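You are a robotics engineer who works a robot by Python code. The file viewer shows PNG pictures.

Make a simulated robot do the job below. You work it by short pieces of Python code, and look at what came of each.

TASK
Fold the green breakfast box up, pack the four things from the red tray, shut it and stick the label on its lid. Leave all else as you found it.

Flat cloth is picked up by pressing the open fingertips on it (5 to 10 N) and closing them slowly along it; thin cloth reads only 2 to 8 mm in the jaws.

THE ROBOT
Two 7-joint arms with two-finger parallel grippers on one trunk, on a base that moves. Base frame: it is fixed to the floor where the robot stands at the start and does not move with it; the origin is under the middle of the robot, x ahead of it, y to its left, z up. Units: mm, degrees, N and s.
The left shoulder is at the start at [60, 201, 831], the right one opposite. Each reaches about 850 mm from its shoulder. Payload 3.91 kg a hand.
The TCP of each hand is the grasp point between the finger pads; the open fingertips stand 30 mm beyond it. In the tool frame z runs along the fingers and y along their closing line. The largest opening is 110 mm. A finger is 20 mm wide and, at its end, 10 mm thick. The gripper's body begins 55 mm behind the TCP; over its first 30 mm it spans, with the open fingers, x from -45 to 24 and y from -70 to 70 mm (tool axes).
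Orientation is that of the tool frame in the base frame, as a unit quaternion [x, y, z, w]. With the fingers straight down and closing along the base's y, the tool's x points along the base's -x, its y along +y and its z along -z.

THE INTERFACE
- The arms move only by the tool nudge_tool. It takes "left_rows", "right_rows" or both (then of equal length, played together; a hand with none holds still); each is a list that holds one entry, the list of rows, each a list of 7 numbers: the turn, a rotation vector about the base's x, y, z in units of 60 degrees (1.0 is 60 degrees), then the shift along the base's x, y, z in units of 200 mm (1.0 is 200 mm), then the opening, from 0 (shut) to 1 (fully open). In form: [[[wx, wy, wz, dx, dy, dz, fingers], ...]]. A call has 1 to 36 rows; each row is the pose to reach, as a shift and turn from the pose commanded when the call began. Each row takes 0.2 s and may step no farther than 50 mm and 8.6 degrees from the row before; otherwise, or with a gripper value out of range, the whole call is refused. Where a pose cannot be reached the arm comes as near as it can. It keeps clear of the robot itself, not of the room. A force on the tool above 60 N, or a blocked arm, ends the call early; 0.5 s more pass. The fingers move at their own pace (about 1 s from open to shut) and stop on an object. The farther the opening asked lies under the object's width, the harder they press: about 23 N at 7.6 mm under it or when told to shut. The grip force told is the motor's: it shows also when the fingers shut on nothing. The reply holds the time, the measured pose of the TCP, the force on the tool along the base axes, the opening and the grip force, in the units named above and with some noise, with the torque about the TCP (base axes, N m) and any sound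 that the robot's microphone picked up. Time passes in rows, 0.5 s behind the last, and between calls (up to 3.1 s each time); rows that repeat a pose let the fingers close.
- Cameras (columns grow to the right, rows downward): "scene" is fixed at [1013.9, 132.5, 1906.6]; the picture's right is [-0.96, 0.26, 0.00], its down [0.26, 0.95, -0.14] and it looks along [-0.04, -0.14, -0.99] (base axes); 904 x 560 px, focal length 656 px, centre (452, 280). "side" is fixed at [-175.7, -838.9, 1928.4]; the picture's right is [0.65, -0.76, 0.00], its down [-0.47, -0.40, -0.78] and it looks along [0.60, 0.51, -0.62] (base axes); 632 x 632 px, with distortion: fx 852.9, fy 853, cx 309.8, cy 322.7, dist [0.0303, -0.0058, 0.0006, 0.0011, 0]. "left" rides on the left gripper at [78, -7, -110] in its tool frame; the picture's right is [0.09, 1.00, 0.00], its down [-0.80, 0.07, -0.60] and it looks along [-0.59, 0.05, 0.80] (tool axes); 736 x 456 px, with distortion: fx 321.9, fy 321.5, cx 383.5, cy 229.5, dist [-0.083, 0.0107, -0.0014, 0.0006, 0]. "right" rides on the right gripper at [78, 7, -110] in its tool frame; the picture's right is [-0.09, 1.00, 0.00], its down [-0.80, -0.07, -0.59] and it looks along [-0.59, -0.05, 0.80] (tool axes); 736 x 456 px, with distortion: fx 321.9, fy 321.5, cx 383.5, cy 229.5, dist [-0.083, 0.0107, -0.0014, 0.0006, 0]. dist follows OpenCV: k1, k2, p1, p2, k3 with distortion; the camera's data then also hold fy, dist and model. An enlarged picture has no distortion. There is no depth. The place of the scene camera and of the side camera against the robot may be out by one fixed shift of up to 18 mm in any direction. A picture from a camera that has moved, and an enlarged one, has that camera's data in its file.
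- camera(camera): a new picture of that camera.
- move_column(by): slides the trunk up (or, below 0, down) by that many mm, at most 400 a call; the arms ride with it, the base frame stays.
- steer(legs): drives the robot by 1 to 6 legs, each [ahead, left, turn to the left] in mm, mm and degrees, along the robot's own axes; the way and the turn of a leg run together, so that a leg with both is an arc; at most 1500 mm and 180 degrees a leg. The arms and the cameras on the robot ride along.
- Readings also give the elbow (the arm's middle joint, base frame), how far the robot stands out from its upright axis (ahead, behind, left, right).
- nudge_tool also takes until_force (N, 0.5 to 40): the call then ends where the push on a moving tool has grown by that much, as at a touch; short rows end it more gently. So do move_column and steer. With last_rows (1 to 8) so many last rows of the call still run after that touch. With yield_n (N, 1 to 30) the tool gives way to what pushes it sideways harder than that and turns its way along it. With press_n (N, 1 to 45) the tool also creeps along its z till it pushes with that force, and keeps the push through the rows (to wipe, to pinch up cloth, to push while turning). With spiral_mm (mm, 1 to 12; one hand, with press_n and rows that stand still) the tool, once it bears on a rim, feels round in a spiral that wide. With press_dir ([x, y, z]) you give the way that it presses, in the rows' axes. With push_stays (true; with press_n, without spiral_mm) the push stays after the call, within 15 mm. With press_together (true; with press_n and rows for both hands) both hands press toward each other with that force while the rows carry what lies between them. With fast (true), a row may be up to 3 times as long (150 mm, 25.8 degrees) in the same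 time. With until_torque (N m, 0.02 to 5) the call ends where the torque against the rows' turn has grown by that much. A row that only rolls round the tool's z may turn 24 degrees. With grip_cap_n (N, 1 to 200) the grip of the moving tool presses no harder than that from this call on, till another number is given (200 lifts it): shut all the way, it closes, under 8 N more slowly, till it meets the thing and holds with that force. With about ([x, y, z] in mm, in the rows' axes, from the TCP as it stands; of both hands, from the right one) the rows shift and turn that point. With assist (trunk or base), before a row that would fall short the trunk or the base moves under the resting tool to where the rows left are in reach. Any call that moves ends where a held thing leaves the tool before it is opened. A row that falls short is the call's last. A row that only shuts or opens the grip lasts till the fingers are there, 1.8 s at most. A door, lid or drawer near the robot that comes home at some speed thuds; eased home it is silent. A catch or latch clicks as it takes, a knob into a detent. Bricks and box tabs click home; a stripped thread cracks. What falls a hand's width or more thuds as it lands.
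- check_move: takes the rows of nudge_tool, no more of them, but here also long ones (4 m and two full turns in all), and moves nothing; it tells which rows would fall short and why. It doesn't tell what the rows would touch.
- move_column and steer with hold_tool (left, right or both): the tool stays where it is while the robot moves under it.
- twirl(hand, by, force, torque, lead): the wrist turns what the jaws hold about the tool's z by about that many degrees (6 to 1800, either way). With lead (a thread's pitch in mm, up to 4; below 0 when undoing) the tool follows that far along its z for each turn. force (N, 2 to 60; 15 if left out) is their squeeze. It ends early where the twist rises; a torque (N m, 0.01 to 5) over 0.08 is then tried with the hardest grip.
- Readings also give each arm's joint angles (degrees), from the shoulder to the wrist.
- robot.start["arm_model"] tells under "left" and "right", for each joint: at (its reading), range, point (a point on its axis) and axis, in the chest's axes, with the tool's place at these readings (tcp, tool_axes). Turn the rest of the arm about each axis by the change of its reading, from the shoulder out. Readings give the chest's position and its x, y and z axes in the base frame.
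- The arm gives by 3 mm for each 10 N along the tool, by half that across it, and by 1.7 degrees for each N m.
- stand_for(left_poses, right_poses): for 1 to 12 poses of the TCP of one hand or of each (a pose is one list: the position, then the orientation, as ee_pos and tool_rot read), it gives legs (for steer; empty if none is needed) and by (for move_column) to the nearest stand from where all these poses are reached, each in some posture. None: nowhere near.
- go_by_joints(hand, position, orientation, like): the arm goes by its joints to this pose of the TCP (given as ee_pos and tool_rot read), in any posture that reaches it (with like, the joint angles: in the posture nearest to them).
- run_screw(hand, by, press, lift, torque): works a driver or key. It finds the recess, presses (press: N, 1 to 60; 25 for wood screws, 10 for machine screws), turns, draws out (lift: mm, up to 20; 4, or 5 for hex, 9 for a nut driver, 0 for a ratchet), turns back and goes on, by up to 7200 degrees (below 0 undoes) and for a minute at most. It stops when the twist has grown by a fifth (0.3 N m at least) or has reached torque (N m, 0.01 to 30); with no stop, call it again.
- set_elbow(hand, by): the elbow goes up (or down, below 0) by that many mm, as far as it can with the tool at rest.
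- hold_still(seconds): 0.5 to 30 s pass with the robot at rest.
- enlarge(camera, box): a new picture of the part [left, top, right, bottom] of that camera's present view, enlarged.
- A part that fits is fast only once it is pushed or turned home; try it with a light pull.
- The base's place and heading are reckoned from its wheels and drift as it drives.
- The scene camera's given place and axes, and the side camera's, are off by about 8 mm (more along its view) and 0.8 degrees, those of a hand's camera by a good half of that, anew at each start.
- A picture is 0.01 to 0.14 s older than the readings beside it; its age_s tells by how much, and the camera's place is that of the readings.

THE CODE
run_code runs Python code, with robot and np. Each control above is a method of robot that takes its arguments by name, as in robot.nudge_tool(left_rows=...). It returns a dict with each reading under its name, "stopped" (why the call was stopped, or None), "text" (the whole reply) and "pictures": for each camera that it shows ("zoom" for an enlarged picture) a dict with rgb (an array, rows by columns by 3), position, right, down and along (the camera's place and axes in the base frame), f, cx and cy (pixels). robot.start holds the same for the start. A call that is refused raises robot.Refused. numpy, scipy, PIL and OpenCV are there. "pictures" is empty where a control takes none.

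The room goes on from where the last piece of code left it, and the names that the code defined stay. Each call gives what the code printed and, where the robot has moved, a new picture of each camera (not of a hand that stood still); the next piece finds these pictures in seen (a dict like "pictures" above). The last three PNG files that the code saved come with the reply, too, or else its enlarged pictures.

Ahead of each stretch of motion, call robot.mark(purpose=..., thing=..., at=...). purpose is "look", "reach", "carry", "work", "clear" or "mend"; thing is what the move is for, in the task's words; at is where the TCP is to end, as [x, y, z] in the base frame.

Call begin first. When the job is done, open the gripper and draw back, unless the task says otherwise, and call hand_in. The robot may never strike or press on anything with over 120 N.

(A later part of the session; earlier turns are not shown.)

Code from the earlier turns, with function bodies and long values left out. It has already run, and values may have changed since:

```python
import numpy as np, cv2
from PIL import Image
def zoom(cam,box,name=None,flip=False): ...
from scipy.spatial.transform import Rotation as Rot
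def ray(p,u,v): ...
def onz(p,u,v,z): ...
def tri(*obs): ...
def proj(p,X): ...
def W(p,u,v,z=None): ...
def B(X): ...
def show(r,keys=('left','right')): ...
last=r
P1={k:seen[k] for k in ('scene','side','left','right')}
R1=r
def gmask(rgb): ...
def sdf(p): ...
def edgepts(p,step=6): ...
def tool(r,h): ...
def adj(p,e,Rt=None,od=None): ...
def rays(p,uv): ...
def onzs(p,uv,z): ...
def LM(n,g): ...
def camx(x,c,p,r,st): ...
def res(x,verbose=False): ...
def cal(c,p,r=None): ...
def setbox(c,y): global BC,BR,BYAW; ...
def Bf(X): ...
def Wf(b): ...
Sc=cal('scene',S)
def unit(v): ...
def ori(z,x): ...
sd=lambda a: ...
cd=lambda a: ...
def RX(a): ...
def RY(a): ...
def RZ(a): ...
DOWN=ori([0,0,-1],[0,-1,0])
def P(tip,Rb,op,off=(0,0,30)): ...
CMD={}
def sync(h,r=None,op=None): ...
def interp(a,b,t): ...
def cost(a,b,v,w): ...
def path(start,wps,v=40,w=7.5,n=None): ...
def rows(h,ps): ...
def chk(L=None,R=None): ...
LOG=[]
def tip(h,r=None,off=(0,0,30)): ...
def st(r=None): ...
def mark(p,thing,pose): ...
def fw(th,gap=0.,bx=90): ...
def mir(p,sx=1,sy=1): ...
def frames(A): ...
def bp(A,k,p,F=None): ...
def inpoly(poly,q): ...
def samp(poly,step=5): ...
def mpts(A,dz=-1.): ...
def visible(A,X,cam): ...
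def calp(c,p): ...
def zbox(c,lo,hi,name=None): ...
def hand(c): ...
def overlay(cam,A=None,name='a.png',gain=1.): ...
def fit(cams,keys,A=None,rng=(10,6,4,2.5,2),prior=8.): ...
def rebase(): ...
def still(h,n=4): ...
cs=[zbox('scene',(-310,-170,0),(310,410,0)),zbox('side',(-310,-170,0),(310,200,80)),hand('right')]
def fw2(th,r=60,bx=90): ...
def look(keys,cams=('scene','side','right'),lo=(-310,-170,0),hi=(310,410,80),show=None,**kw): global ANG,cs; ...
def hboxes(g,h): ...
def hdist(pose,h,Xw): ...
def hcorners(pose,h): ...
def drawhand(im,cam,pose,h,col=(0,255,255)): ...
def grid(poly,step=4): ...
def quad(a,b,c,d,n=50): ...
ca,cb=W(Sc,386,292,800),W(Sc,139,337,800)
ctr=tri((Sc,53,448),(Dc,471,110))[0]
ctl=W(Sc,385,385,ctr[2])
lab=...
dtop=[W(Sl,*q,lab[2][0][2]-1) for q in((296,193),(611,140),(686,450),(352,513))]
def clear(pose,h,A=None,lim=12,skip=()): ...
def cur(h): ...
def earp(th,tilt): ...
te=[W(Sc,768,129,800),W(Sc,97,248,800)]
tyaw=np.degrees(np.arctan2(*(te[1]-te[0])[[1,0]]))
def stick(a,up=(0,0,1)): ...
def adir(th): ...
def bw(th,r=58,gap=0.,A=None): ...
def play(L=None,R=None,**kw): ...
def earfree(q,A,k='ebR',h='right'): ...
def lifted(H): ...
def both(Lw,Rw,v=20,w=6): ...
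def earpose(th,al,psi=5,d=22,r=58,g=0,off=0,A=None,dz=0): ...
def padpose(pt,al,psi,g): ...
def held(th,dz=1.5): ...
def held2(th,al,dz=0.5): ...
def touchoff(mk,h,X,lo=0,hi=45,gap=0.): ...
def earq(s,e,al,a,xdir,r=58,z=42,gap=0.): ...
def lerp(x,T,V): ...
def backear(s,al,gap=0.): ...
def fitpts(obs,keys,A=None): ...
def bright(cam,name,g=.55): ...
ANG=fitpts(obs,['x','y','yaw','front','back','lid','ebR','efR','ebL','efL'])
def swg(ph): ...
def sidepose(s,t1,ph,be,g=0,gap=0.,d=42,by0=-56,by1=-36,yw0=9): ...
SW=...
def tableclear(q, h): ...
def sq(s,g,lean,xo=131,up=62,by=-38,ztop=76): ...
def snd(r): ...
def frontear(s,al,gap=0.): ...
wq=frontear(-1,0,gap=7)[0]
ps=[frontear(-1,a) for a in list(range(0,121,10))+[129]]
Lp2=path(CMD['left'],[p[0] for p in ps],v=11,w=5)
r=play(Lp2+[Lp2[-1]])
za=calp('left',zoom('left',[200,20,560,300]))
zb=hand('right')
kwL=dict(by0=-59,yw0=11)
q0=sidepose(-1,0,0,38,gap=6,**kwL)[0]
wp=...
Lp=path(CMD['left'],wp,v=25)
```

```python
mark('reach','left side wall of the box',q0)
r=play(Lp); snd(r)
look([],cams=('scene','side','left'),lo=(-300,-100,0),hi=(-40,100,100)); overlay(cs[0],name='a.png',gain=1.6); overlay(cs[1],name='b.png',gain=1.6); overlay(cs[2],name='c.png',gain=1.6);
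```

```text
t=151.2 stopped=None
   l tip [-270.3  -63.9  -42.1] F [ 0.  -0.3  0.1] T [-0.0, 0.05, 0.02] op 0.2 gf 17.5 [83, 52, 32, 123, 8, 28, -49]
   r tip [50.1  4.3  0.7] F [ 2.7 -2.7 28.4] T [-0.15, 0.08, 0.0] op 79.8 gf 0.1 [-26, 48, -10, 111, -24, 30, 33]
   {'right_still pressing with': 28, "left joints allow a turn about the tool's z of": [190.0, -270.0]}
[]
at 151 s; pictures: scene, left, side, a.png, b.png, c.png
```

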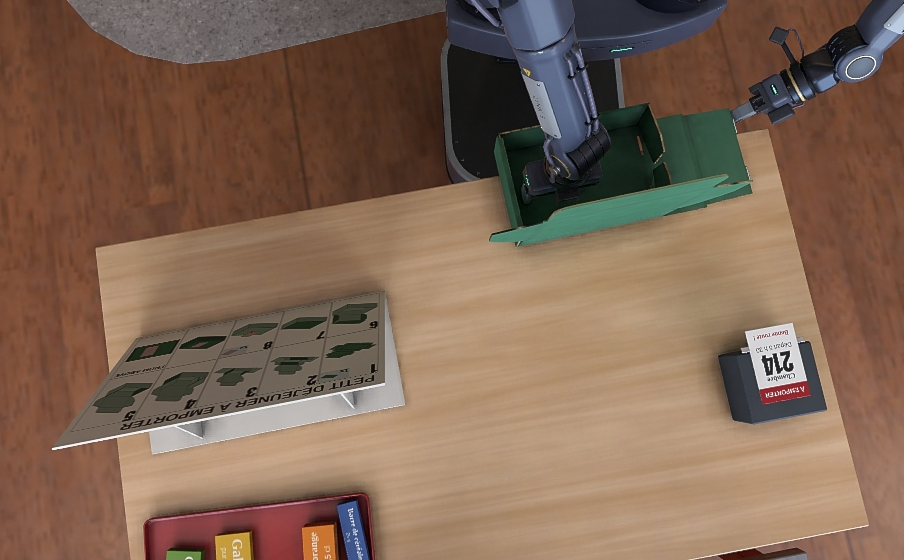

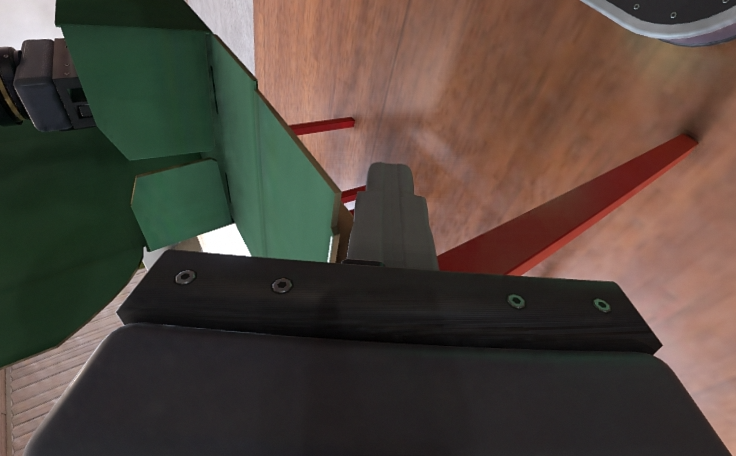

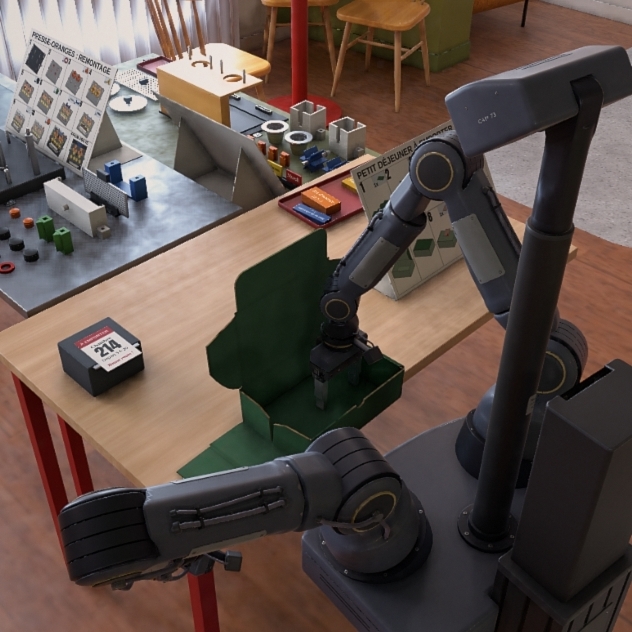

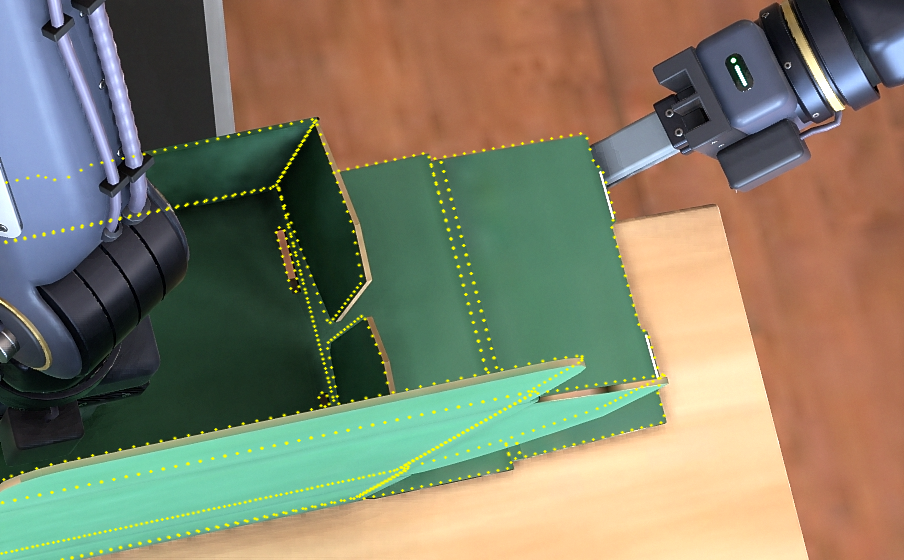

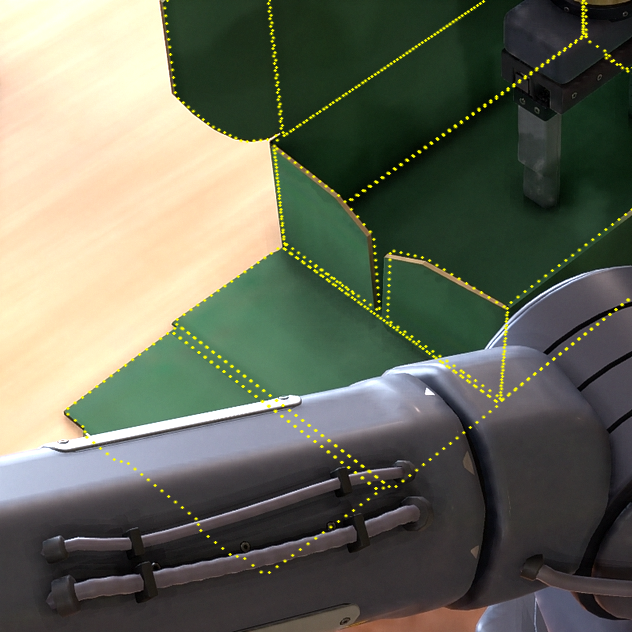

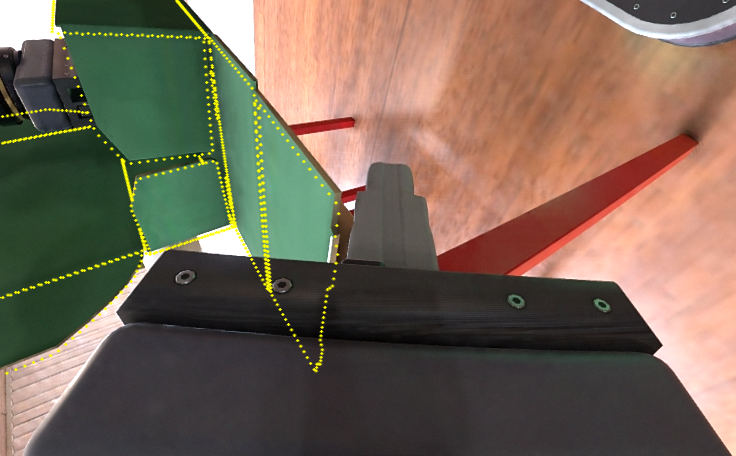

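```python
ps=[sidepose(-1,*a,**kwL)[0] for a in SW[:12]]
Lp=path(CMD['left'],ps[:2],v=5)+path(ps[1],ps[2:],v=15,w=5)
SW2=[(90,24,60,0),(90,30,64,5),(90,36,67,10),(90,42,71,16),(90,48,74,22),(90,54,78,28),(90,60,81,34),(90,66,84,40),(90,72,87,45),(90,78,89,50),(90,84,90,50),(90,88,90,50)]
Lp+=[sidepose(-1,*a,d=43.5,**kwL)[0] for a in SW2]
print(len(Lp))
mark('work','left side wall of the box',Lp[-1])
r=play(Lp); snd(r)
ANG.update(outL=90,inL=88,efL=90,ebL=90)
look([],cams=('scene','side','left'),lo=(-200,-100,0),hi=(-40,100,120)); bright(calp('left',zoom('left',[220,0,560,300])),'a.png'); bright(cs[1],'b.png');
```

```text
33
t=158.3 stopped=None
   l tip [-113.8  -33.1   85.9] F [0.8 2.6 3. ] T [0.08, -0.12, 0.06] op 51.0 gf 0.4 [-17, 29, 10, 123, -35, 42, 63]
   r tip [50.1  4.5  0.7] F [ 0.1 -4.5 29.5] T [-0.13, -0.03, 0.02] op 79.8 gf 0.1 [-26, 49, -10, 111, -24, 30, 33]
   {'right_still pressing with': 28, "left joints allow a turn about the tool's z of": [260.0, -200.0]}
[]
at 158 s; pictures: scene, left, side, a.png, b.png
```

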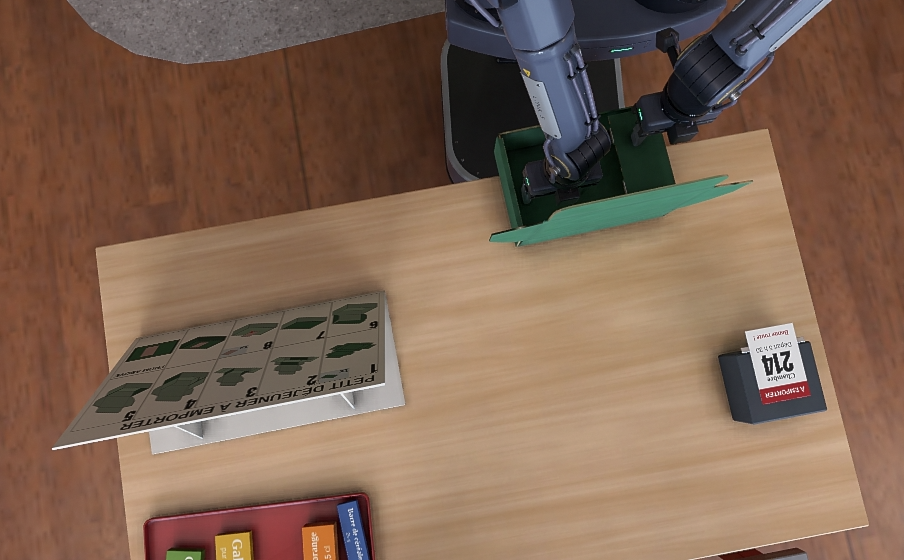

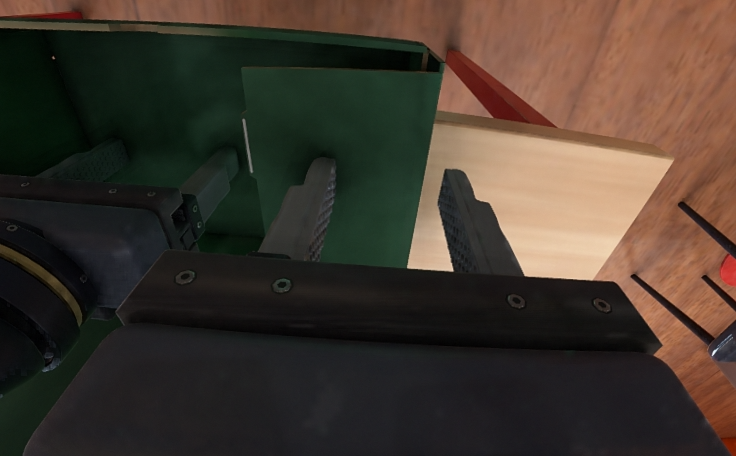

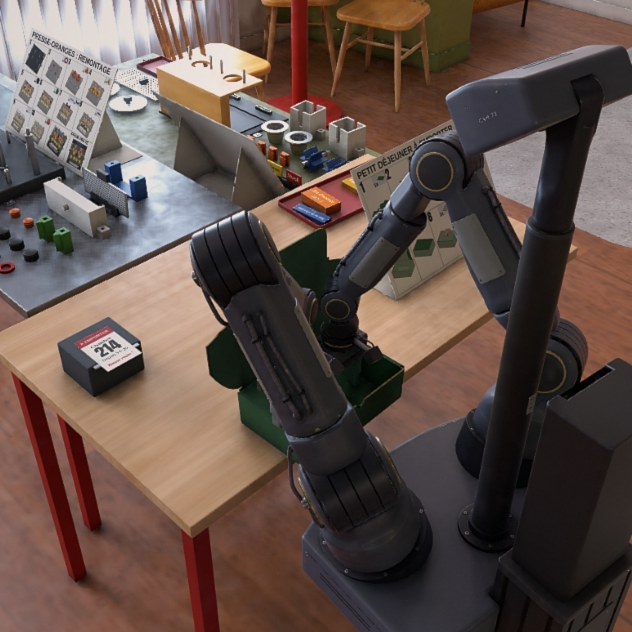

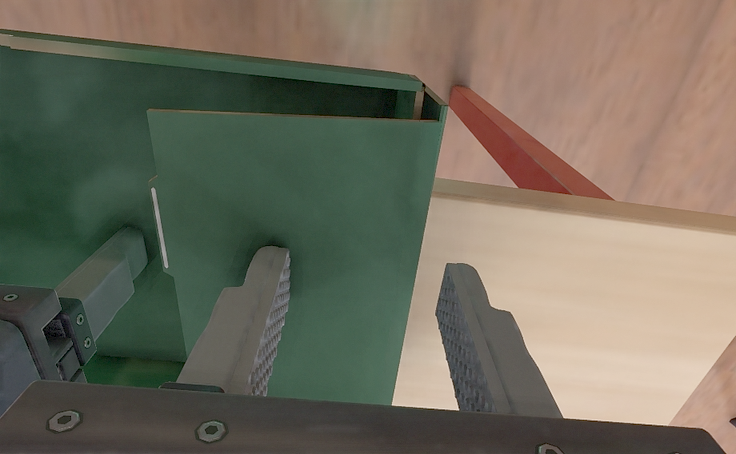

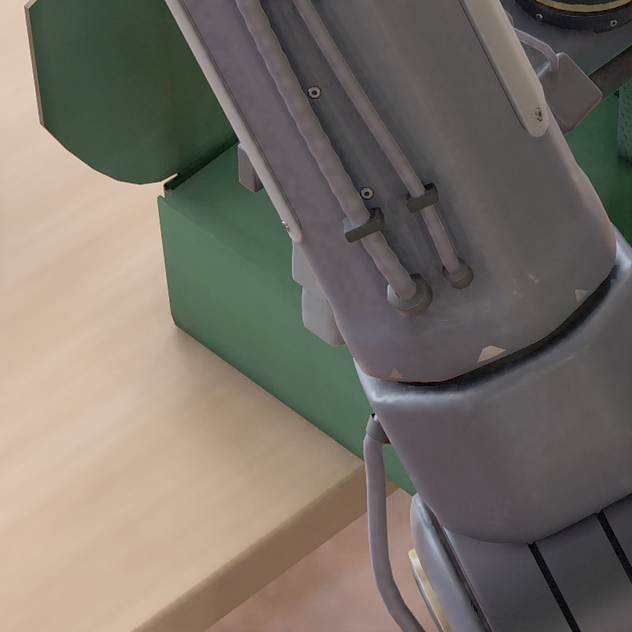

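```python
wp=[P([-111.5,-35,78],DOWN,50),P([-110.5,-35,61],DOWN,50)]
Lp=path(CMD['left'],wp,v=4.5)
Lp+=[sq(-1,46,1.5,xo=133,up=19,by=-36),sq(-1,42,3,xo=131.5,up=23,by=-36)]
Lp+=path(Lp[-1],[sq(-1,42,8,xo=131.5,up=42,by=-37),sq(-1,42,8,xo=131.5,up=62)],v=4.5)
mark('work','left side wall of the box',sq(-1,17,8))
r=play(Lp,until_force=16); snd(r)
print('inner tip',tip('left',off=(0,-last['left_opening']/2,30)))
if not r['stopped']:
    Lp=[sq(-1,g,8) for g in(38,34,30,26,22,18)]; q=sq(-1,17,8)
    r=play(Lp+[(q[0],q[1],14.),(q[0],q[1],11.)]+[(q[0],q[1],11.)]*2); snd(r)
    print('inner tip',tip('left',off=(0,-last['left_opening']/2,30)))
bright(calp('left',zoom('left',[300,30,500,240])),'a.png',.45); bright(calp('right',zoom('right',[600,150,736,300])),'b.png',.45)
```

```text
t=162.3 stopped=None
   l tip [-118.2  -34.6   13.1] F [2.  0.3 2.2] T [-0.01, -0.07, -0.04] op 41.9 gf 1.2 [-23, 44, 2, 121, -46, 37, 76]
   r tip [50.1  4.5  0.7] F [ 0.3 -3.6 29.6] T [-0.18, -0.02, 0.0] op 79.8 gf 0.0 [-26, 48, -10, 111, -24, 30, 33]
   {'right_still pressing with': 28, "left joints allow a turn about the tool's z of": [270.0, -190.0]}
[]
inner tip [-97.4 -34.6  10.2]
t=164.5 stopped=None
   l tip [-129.5  -34.1   13.8] F [8.1 0.6 3.3] T [-0.14, -0.7, 0.06] op 15.2 gf 12.2 [-21, 42, 2, 123, -47, 36, 74]
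   r tip [50.6  4.4 -0.5] F [-1.  -4.8 27.1] T [-0.15, -0.01, -0.03] op 79.8 gf 0.0 [-26, 48, -10, 111, -24, 30, 33]
   {'left_mean force': [8.06, -0.48, 2.38], 'right_mean force': [-1.3, -4.57, 27.03], 'right_still pressing with': 28, "left joints allow a turn about the tool's z of": [270.0, -190.0]}
[]
inner tip [-121.9  -34.1   12.9]
at 165 s; pictures: scene, left, side, a.png, b.png
```

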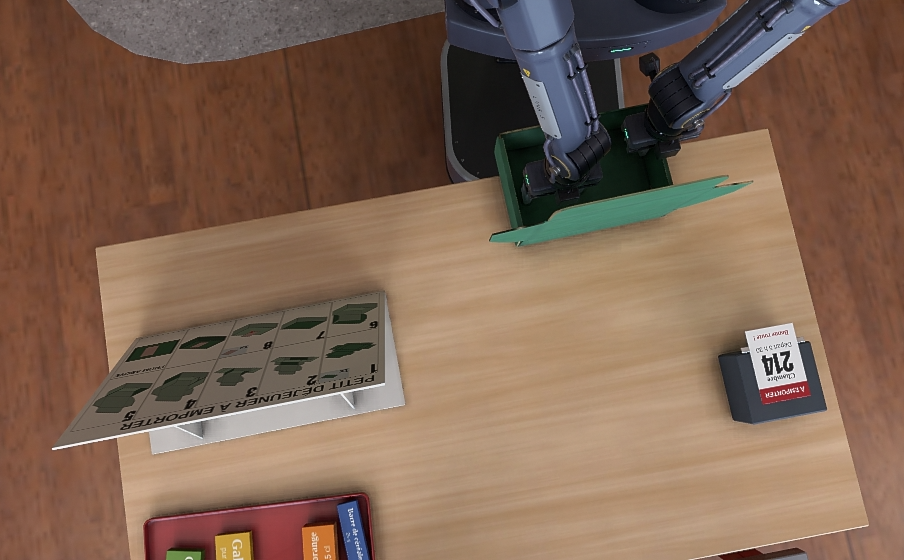

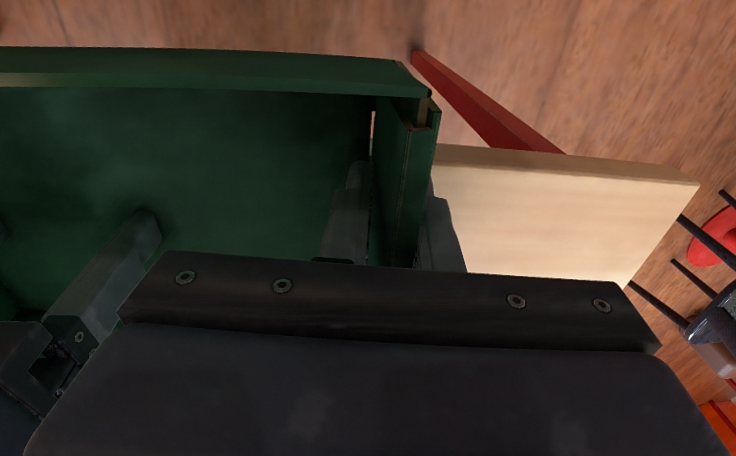

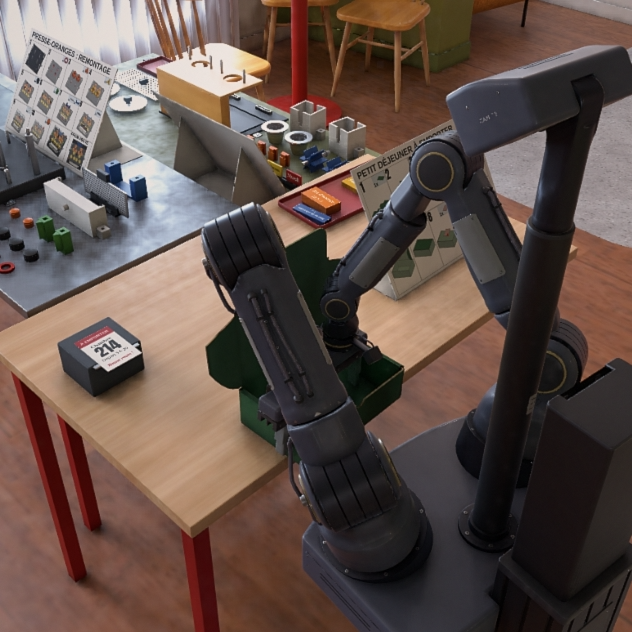

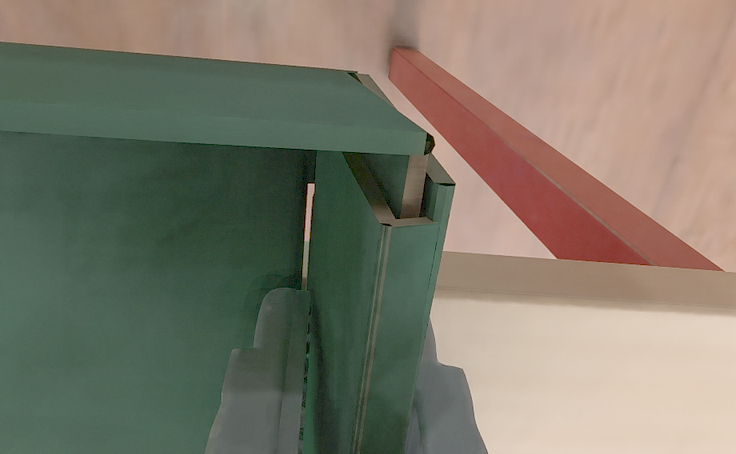

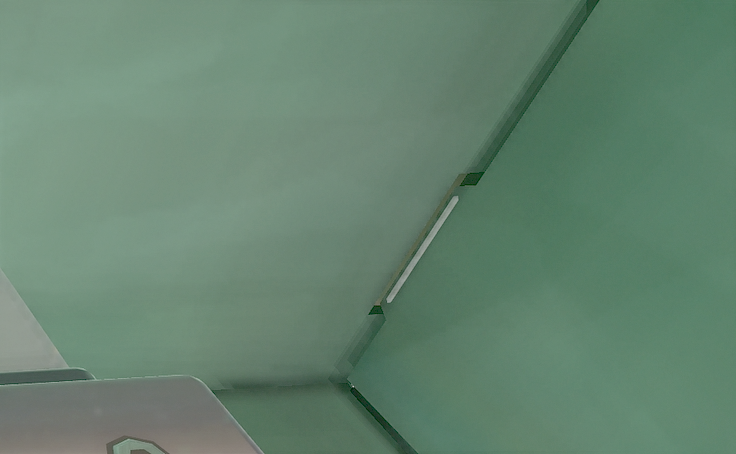

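```python
t,Rm=q[0],q[1]
ps=[(t+BR@np.array(d),Rm,g) for d,g in(([0,0,-1],15),([-.3,0,-2],18.5),([-.3,0,-3],18.5),([-.3,0,-4],18.5),([-.3,0,-4.5],18.5),([-.3,0,-4.5],18.5))]
r=play(ps); snd(r)
print('inner tip',tip('left',off=(0,-last['left_opening']/2,30)))
bright(calp('left',zoom('left',[300,30,500,240])),'a.png',.45); bright(calp('right',zoom('right',[600,150,736,300])),'b.png',.45)
```

```text
t=165.8 stopped=None
   l tip [-129.7  -34.3   11.3] F [ 6.4 -0.5  4.1] T [0.01, -0.16, -0.02] op 19.0 gf 2.5 [-22, 43, 1, 123, -47, 36, 75]
   r tip [50.4  4.5 -0.5] F [-0.8 -3.4 27.1] T [-0.15, -0.05, -0.07] op 79.8 gf 0.0 [-26, 49, -10, 111, -24, 30, 33]
   {'right_still pressing with': 28, "left joints allow a turn about the tool's z of": [270.0, -190.0], 'heard': 'click, click'}
['heard: click, click']
inner tip [-120.2  -34.3   10. ]
at 166 s; pictures: scene, left, side, a.png, b.png
```

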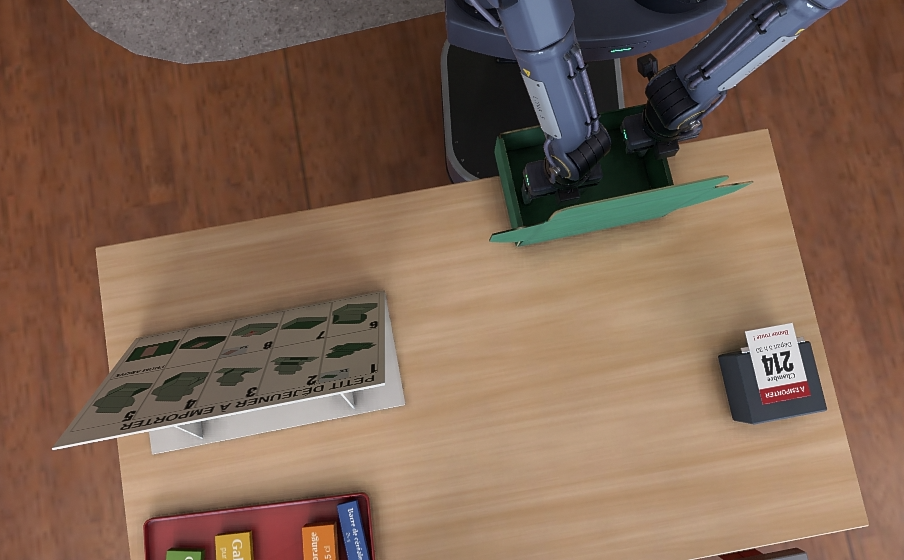

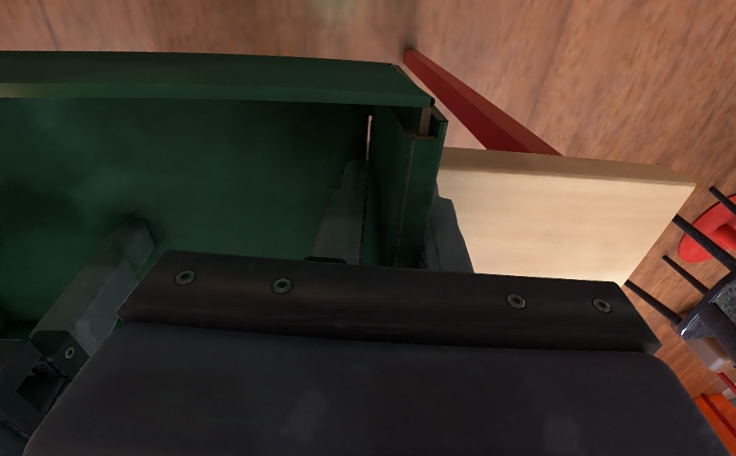

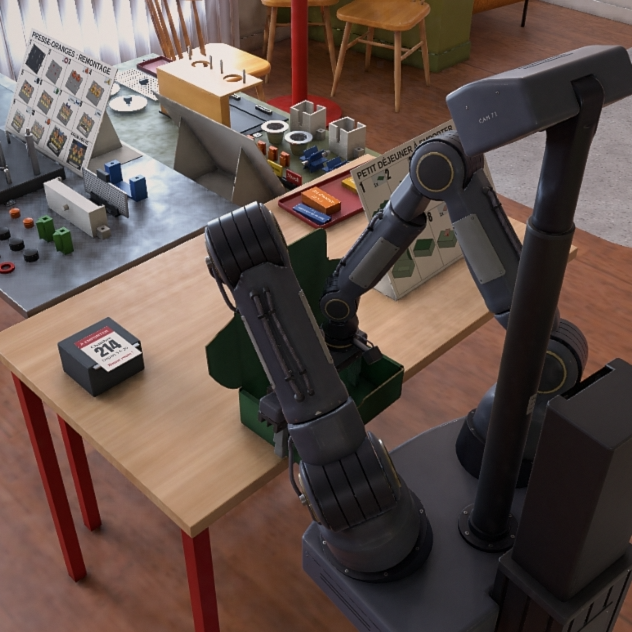

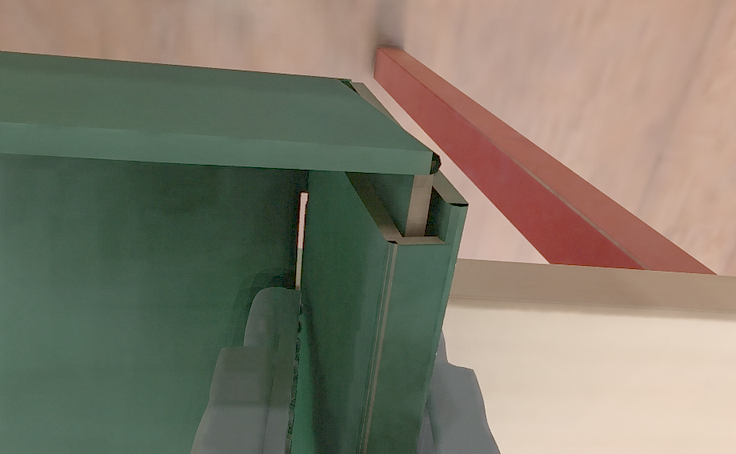

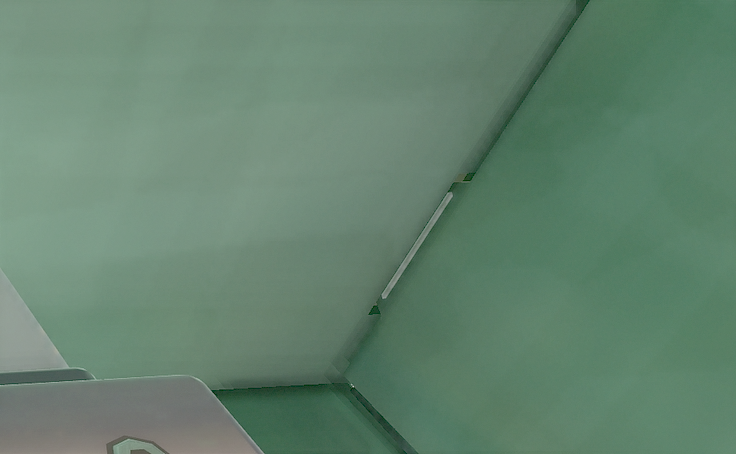

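```python
ANG.update(outL=90,inL=180,efL=90,ebL=90,front=86.5,back=87.5)
TO=np.array([*te[0][:2],800.]); TR=RZ(tyaw)
def Tf(X): return (np.array(X,float)-TO)@TR
def Tw(p): return TO+np.array(p,float)@TR.T
print('box',Tf(BC),BYAW-tyaw,'robot',Tf(last['chest position']),'card',Tf(np.array([ca,cb,ctl,ctr])),'disp',Tf(np.array(dtop)),'label',Tf(np.array([a for a,b in lab])))
print('card base back',Tf(W(Sc,404,405,802)),Tf(W(Sc,153,453,802)),'table back',Tf(W(Sc,868,526,800)), 'far',Tf(te[1]))
tS=calp('scene',zoom('scene',[130,440,390,560],'a.png')); tD=calp('side',zoom('side',[270,150,390,240],'b.png'))
L1=cal('left',P1['left'],R1); Image.fromarray(cv2.resize(P1['left']['rgb'][215:295,10:150],None,fx=6,fy=6,interpolation=cv2.INTER_CUBIC)).save('c.png')
Dn=calp('side',seen['side']); Sn=calp('scene',seen['scene'])
```

```text
box [345.9  36.5   2.6] 1.7270039702534214 robot [ 280.2 -351.5  259.4] card [[ 701.4  162.     0. ]
 [1119.4  162.6    0. ]
 [ 701.6  310.5  262.3]
 [1121.1  312.2  262.3]] disp [[170.3 364.   73.8]
 [ 58.3 365.8  73.8]
 [ 59.1 473.3  73.8]
 [176.9 473.4  73.8]] label [[155.6 332.   73.6]
 [ 79.4 332.4  74.5]
 [ 79.6 445.9  74.8]
 [155.4 446.   74.3]]
card base back [703.3 351.9   2. ] [1118.7  354.3    2. ] table back [  0.2 675.7   0. ] far [1171.3   -0.     0. ]
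at 166 s; pictures: a.png, b.png, c.png
```

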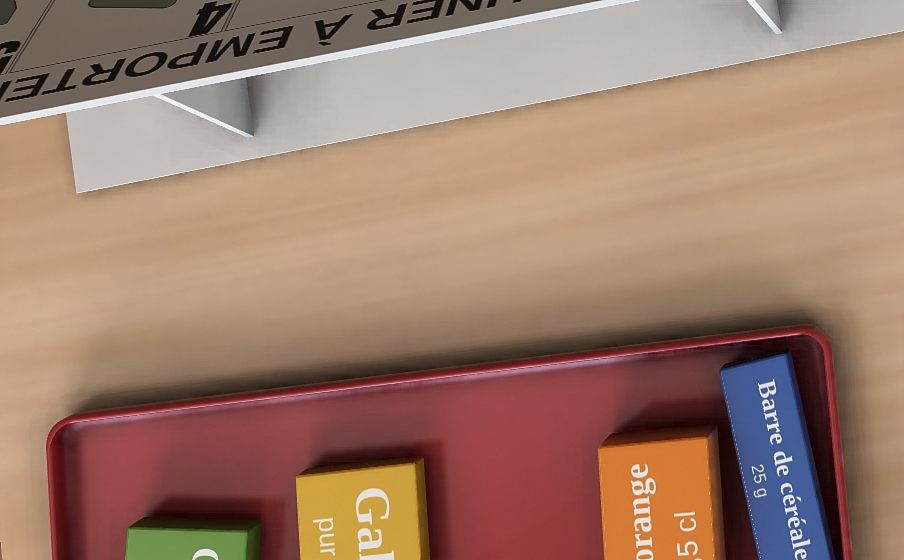

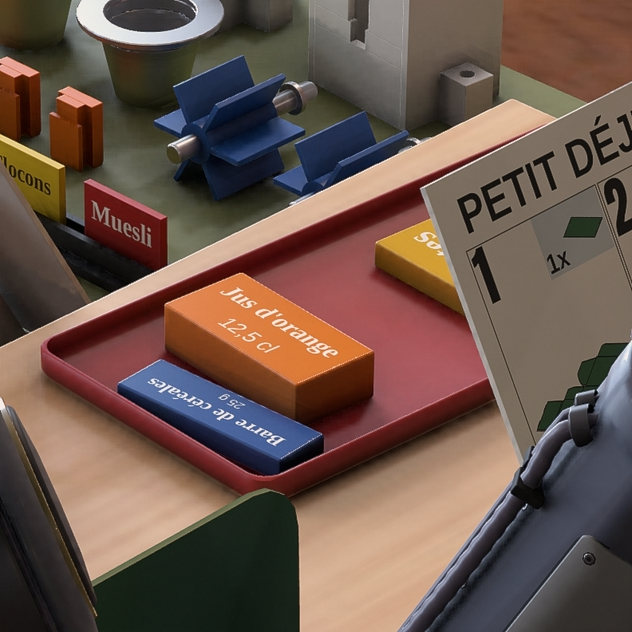

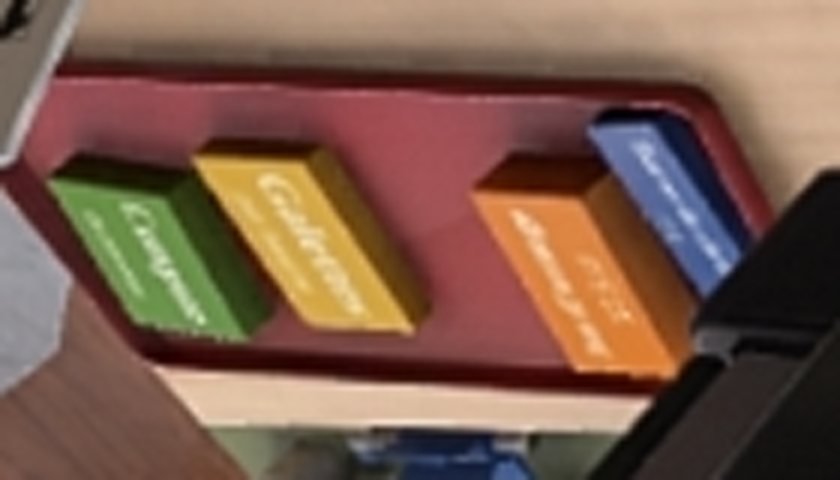

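```python
def l1(u,v): return (L1,10+(u+.5)/6-.5,215+(v+.5)/6-.5)
def T3(*o): X,e=tri(*o); return Tf(X).round(1).tolist(),e.round(1).tolist()
print('blue',T3((tS,790,354),(tD,280,458)),T3((tS,721,368),(tD,324,433)),T3((tS,721,368),l1(590,125)))
print('orange',T3((tS,712,432),(tD,296,386)),T3((tS,599,448),(tD,374,349)),T3((tD,246,273),l1(578,372)),T3((tD,164,305),l1(674,376)))
print('yellow',T3((tS,419,459),l1(298,158)),T3((tS,297,475),l1(196,157)),T3((tD,375,243),l1(411,332)))
print('green',T3((tS,255,527),l1(157,180)),T3((tS,127,529),l1(50,180)))
for n,z,pts in(('blue',19,[(tD,280,458),(tD,324,433),(tD,162,360),(tD,118,384)]),('orange',35,[(tD,296,386),(tD,374,349),(tD,246,273),(tD,164,305)]),('yellow',23,[(tS,419,459),(tS,297,475),l1(310,329),l1(411,332)]),('green',29,[(tS,255,527),(tS,127,529),l1(137,322),l1(247,341)]),('tray',16,[(tS,826,327),(tS,47,420),(tD,38,340)])):
    print(n,[Tf(onz(*p,800+z))[:2].round().tolist() for p in pts])
print('chest corner',Tf(onz(Sn,446,25,900)),Tf(onz(Sn,727,5,900)),Tf(onz(Sn,600,62,900)))
print(robot.check_move(left_rows=rows('left',[CMD['left']]))['text'])
zoom('side',[280,380,632,632],'a.png');
```

```text
blue ([801.9, 485.2, 16.0], [1.0, 1.0]) ([833.6, 486.2, 15.5], [0.3, 0.3]) ([833.8, 487.0, 13.4], [0.2, 0.2])
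orange ([839.5, 510.8, 28.1], [0.4, 0.4]) ([890.8, 508.6, 28.1], [0.3, 0.3]) ([916.1, 619.6, 15.4], [0.7, 0.7]) ([838.8, 598.0, 38.3], [1.7, 1.7])
yellow ([975.2, 499.9, 17.3], [1.2, 1.2]) ([1031.0, 499.4, 14.2], [1.0, 1.0]) ([980.0, 592.0, 19.1], [1.4, 1.4])
green ([1054.0, 513.7, 16.6], [3.8, 3.8]) ([1108.5, 507.8, 18.3], [0.7, 0.7])
blue [[799.0, 481.0], [830.0, 482.0], [822.0, 583.0], [792.0, 582.0]]
orange [[832.0, 503.0], [882.0, 500.0], [890.0, 594.0], [840.0, 600.0]]
yellow [[973.0, 500.0], [1028.0, 497.0], [1028.0, 588.0], [977.0, 590.0]]
green [[1047.0, 515.0], [1104.0, 505.0], [1108.0, 579.0], [1057.0, 590.0]]
tray [[783.0, 477.0], [1140.0, 454.0], [796.0, 643.0]]
chest corner [ 525.9 -235.4  100. ] [  71.5 -187.8  100. ] [ 294.4 -129.5  100. ]
every row is in reach
at 166 s; pictures: scene, side, a.png
```

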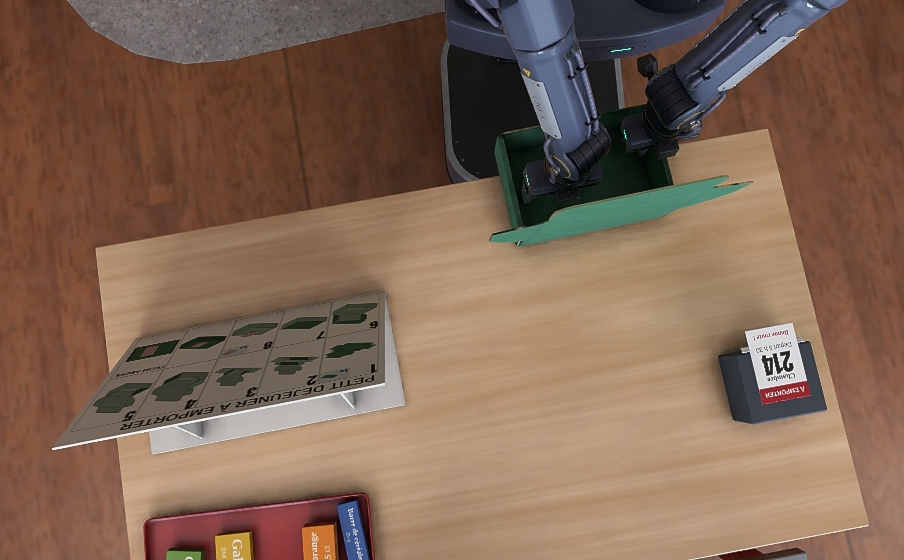

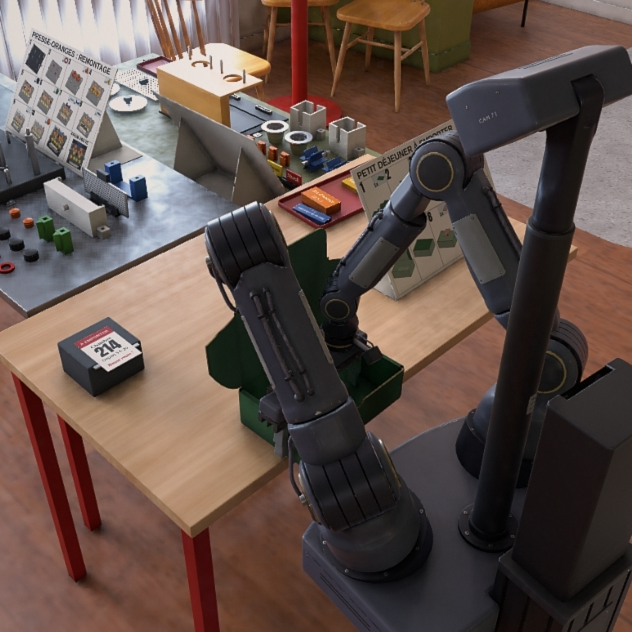

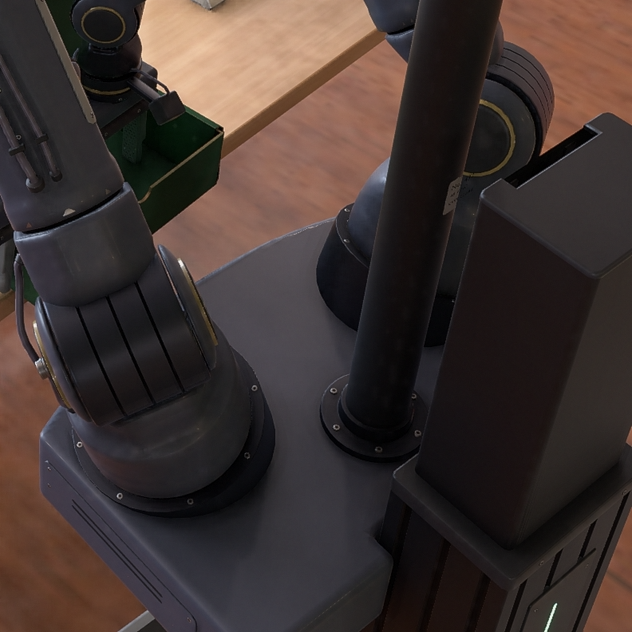

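```python
zs=calp('scene',zoom('scene',[640,0,760,75],'a.png')); zd=calp('side',zoom('side',[290,500,450,632],'b.png'))
print([k for k in LOG[10]['pictures']] if LOG[10].get('pictures') else 'no pics in log')
print([(i,r['time_s']) for i,r in enumerate(LOG)][14:26])
```

```text
no pics in log
[(14, 46.8), (15, 49.1), (16, 52.3), (17, 54.6), (18, 58.6), (19, 62.2), (20, 64.5), (21, 65.6), (22, 66.4), (23, 70.3), (24, 74.2), (25, 77.3)]
at 166 s; pictures: a.png, b.png
```

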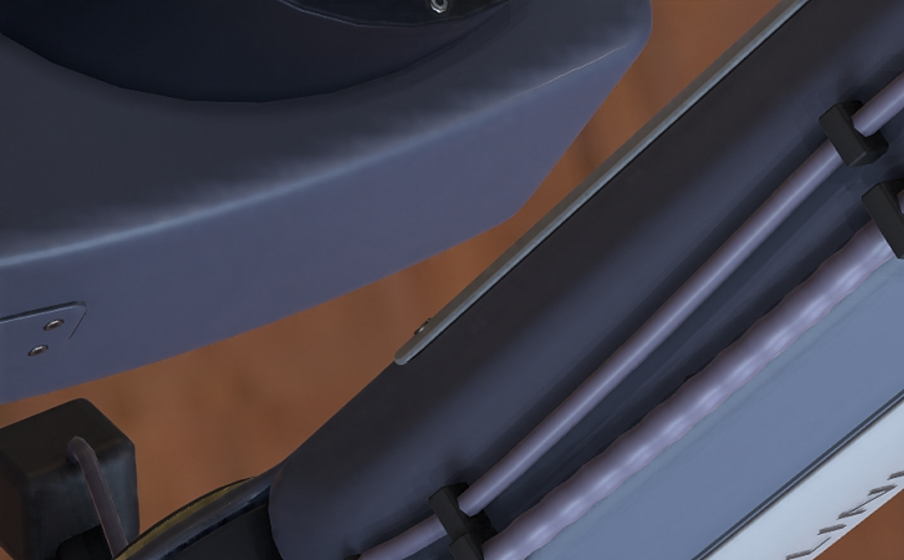

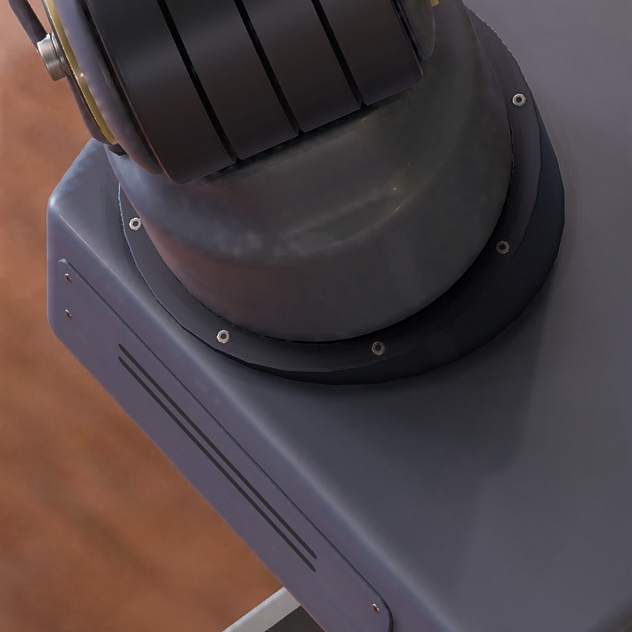

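```python
cp=np.array(last['chest position']); ca_=np.array(last['chest axes'])
for n,o in(('top',[(zs,648,38),(zd,52,203)]),('bottom',[(zs,515,214),(zd,52,327)])):
    X,e=tri(*o); print(n,X,e,ca_@(X-cp))
for z in(760,800): print('front middle bottom',ca_@(onz(Sn,585,62,z)-cp))
print('base front',[ca_@(onz(Sn,*q,z)-cp) for z in(250,) for q in((447,170),(442,60),(622,60))])
print('neighbour',[Tf(onz(Dn,*q,800)).round() for q in((372,158),(250,70),(20,312),(245,207))],'pole',Tf(onz(Dn,300,108,0)),'stool',Tf(onz(Dn,398,112,0)))
def Tq(p,Rt): 
    Rw=TR@Rt; return [*map(float,Tw(p)+Rw@[0,0,-30])]+Rot.from_matrix(Rw).as_quat().tolist()
for tl in(0,20):
    r=robot.stand_for(left_poses=[Tq([815,530,4],RX(tl)@DOWN),Tq([867,560,4],RX(tl)@DOWN),Tq([420,300,10],DOWN)],right_poses=[Tq([1003,545,4],RX(tl)@DOWN),Tq([1080,548,4],RX(tl)@DOWN),Tq([520,300,10],DOWN)]); print(tl,r['text'])
```

```text
top [ 426.  -320.3  887.7] [1.4 1.4] [ 131.2  229.5 -171.7]
bottom [ 425.5 -320.3  811.1] [1.5 1.5] [ 131.1  230.  -248.3]
front middle bottom [ 155.7   21.7 -299.4]
front middle bottom [ 174.2   11.8 -259.3]
base front [array([ 188.7, -236.4, -809.3]), array([-111.3, -230.2, -809.4]), array([ -80.2,  245.3, -809.5])]
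neighbour [array([1160.,  644.,    0.]), array([1335., 1355.,    0.]), array([ 96., 704.,   0.]), array([730., 694.,   0.])] pole [2474.1 2290.5 -800. ] stool [2805.9 1892.8 -800. ]
0 legs: None
by: None
20 legs: None
by: None
at 166 s; pictures: scene, side
```

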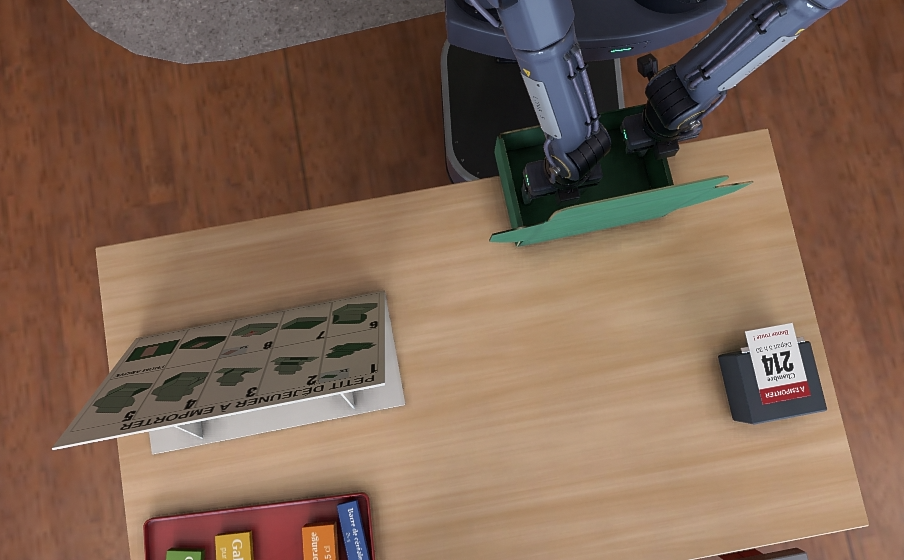

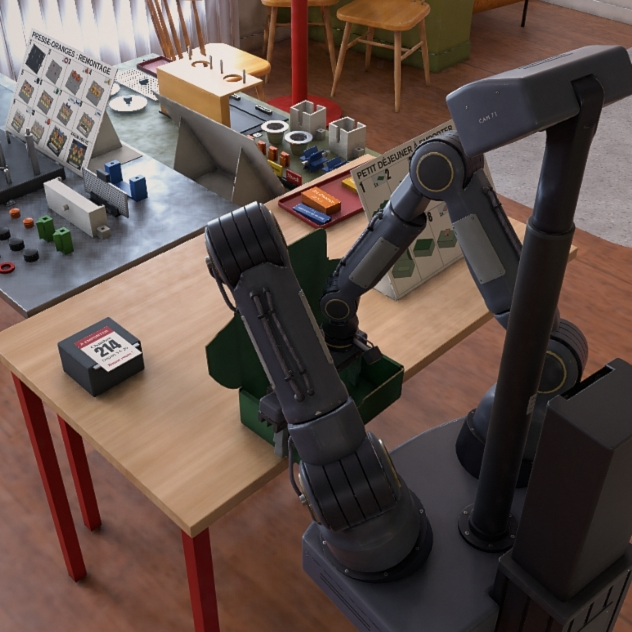

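```python
Lp=[P([-127.5,-35,14],RY(5)@DOWN,26),P([-126,-35,19],RY(1)@DOWN,26),P([-125.5,-35,24],DOWN,22),P([-125.5,-35,24],DOWN,16),P([-125.5,-35,24],DOWN,3),P([-125.5,-35,24],DOWN,3)]
mark('reach','left side wall of the box',Lp[-1])
r=play(Lp,quiet=True); snd(r)
Rp=path(CMD['right'],[P([50,3,60],DOWN,76),P([70,-25,120],DOWN,76),P([230,-60,250],DOWN,76)],v=42)
mark('clear','green breakfast box floor',Rp[-1])
print([clear(q,'right',lim=10) for q in Rp[1:]])
r=play(None,Rp); snd(r)
sync('left')
N3=(Tw([450,290,2.6]),tyaw)
t,Rm,g=CMD['left']; Rr3=RZ(N3[1]-BYAW); t3=N3[0]+Rr3@(t-BC)
Lp=path(CMD['left'],[(t+[0,0,2]+(t3-t)*.03,Rm,g)],v=6)+path((t+[0,0,2]+(t3-t)*.03,Rm,g),[(t3+[0,0,2]-(t3-t)*.04,Rr3@Rm,g)],v=18)+[(t3+[0,0,1]-(t3-t)*.01,Rr3@Rm,g),(t3,Rr3@Rm,g)]
chk(Lp)
mark('carry','green breakfast box',Lp[-1])
r=play(Lp); snd(r)
setbox(*N3)
look(['x','y','yaw'],cams=('scene','side','right'),lo=(-200,-100,0),hi=(200,100,320),rng=(8,5,3,2),show=[0,1])
```

```text
{'left_mean force': [3.47, -0.71, 0.1], 'right_mean force': [-0.94, -3.66, 27.05], 'right_still pressing with': 28, "left joints allow a turn about the tool's z of": [260.0, -200.0]}
[]
[[], [], [], [], [], [], [], []]
t=170.6 stopped=None
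   l tip [-127.2  -33.6   24.3] F [-0.5 -0.2  0. ] T [-0.11, -0.13, -0.09] op 9.1 gf 19.6 [-15, 38, 4, 125, -45, 31, 69]
   r tip [227.4 -61.7 247.4] F [-0.7  0.8 -0.8] T [-0.02, -0.01, 0.02] op 76.1 gf 0.1 [-17, 2, -12, 108, -21, 73, 3]
   {"right joints allow a turn about the tool's z of": [170.0, -170.0]}
[]
every row is in reach
t=174.7 stopped=None
   l tip [-15.5 221.1  27.2] F [-2.1 -3.9  9.1] T [-0.33, 0.04, -0.06] op 9.0 gf 18.9 [-11, 70, 12, 55, -34, 66, 40]
   r tip [227.5 -62.2 247.3] F [0.5 0.  0.4] T [-0.01, 0.01, 0.0] op 76.1 gf 0.1 [-17, 2, -12, 108, -21, 73, 3]
   {"left joints allow a turn about the tool's z of": [220.0, -160.0]}
[]
{'x': -1.2, 'y': -6.8, 'yaw': -0.3} n [827, 623, 266] med 0.73
at 175 s; pictures: scene, right, left, side, a.png, b.png
```

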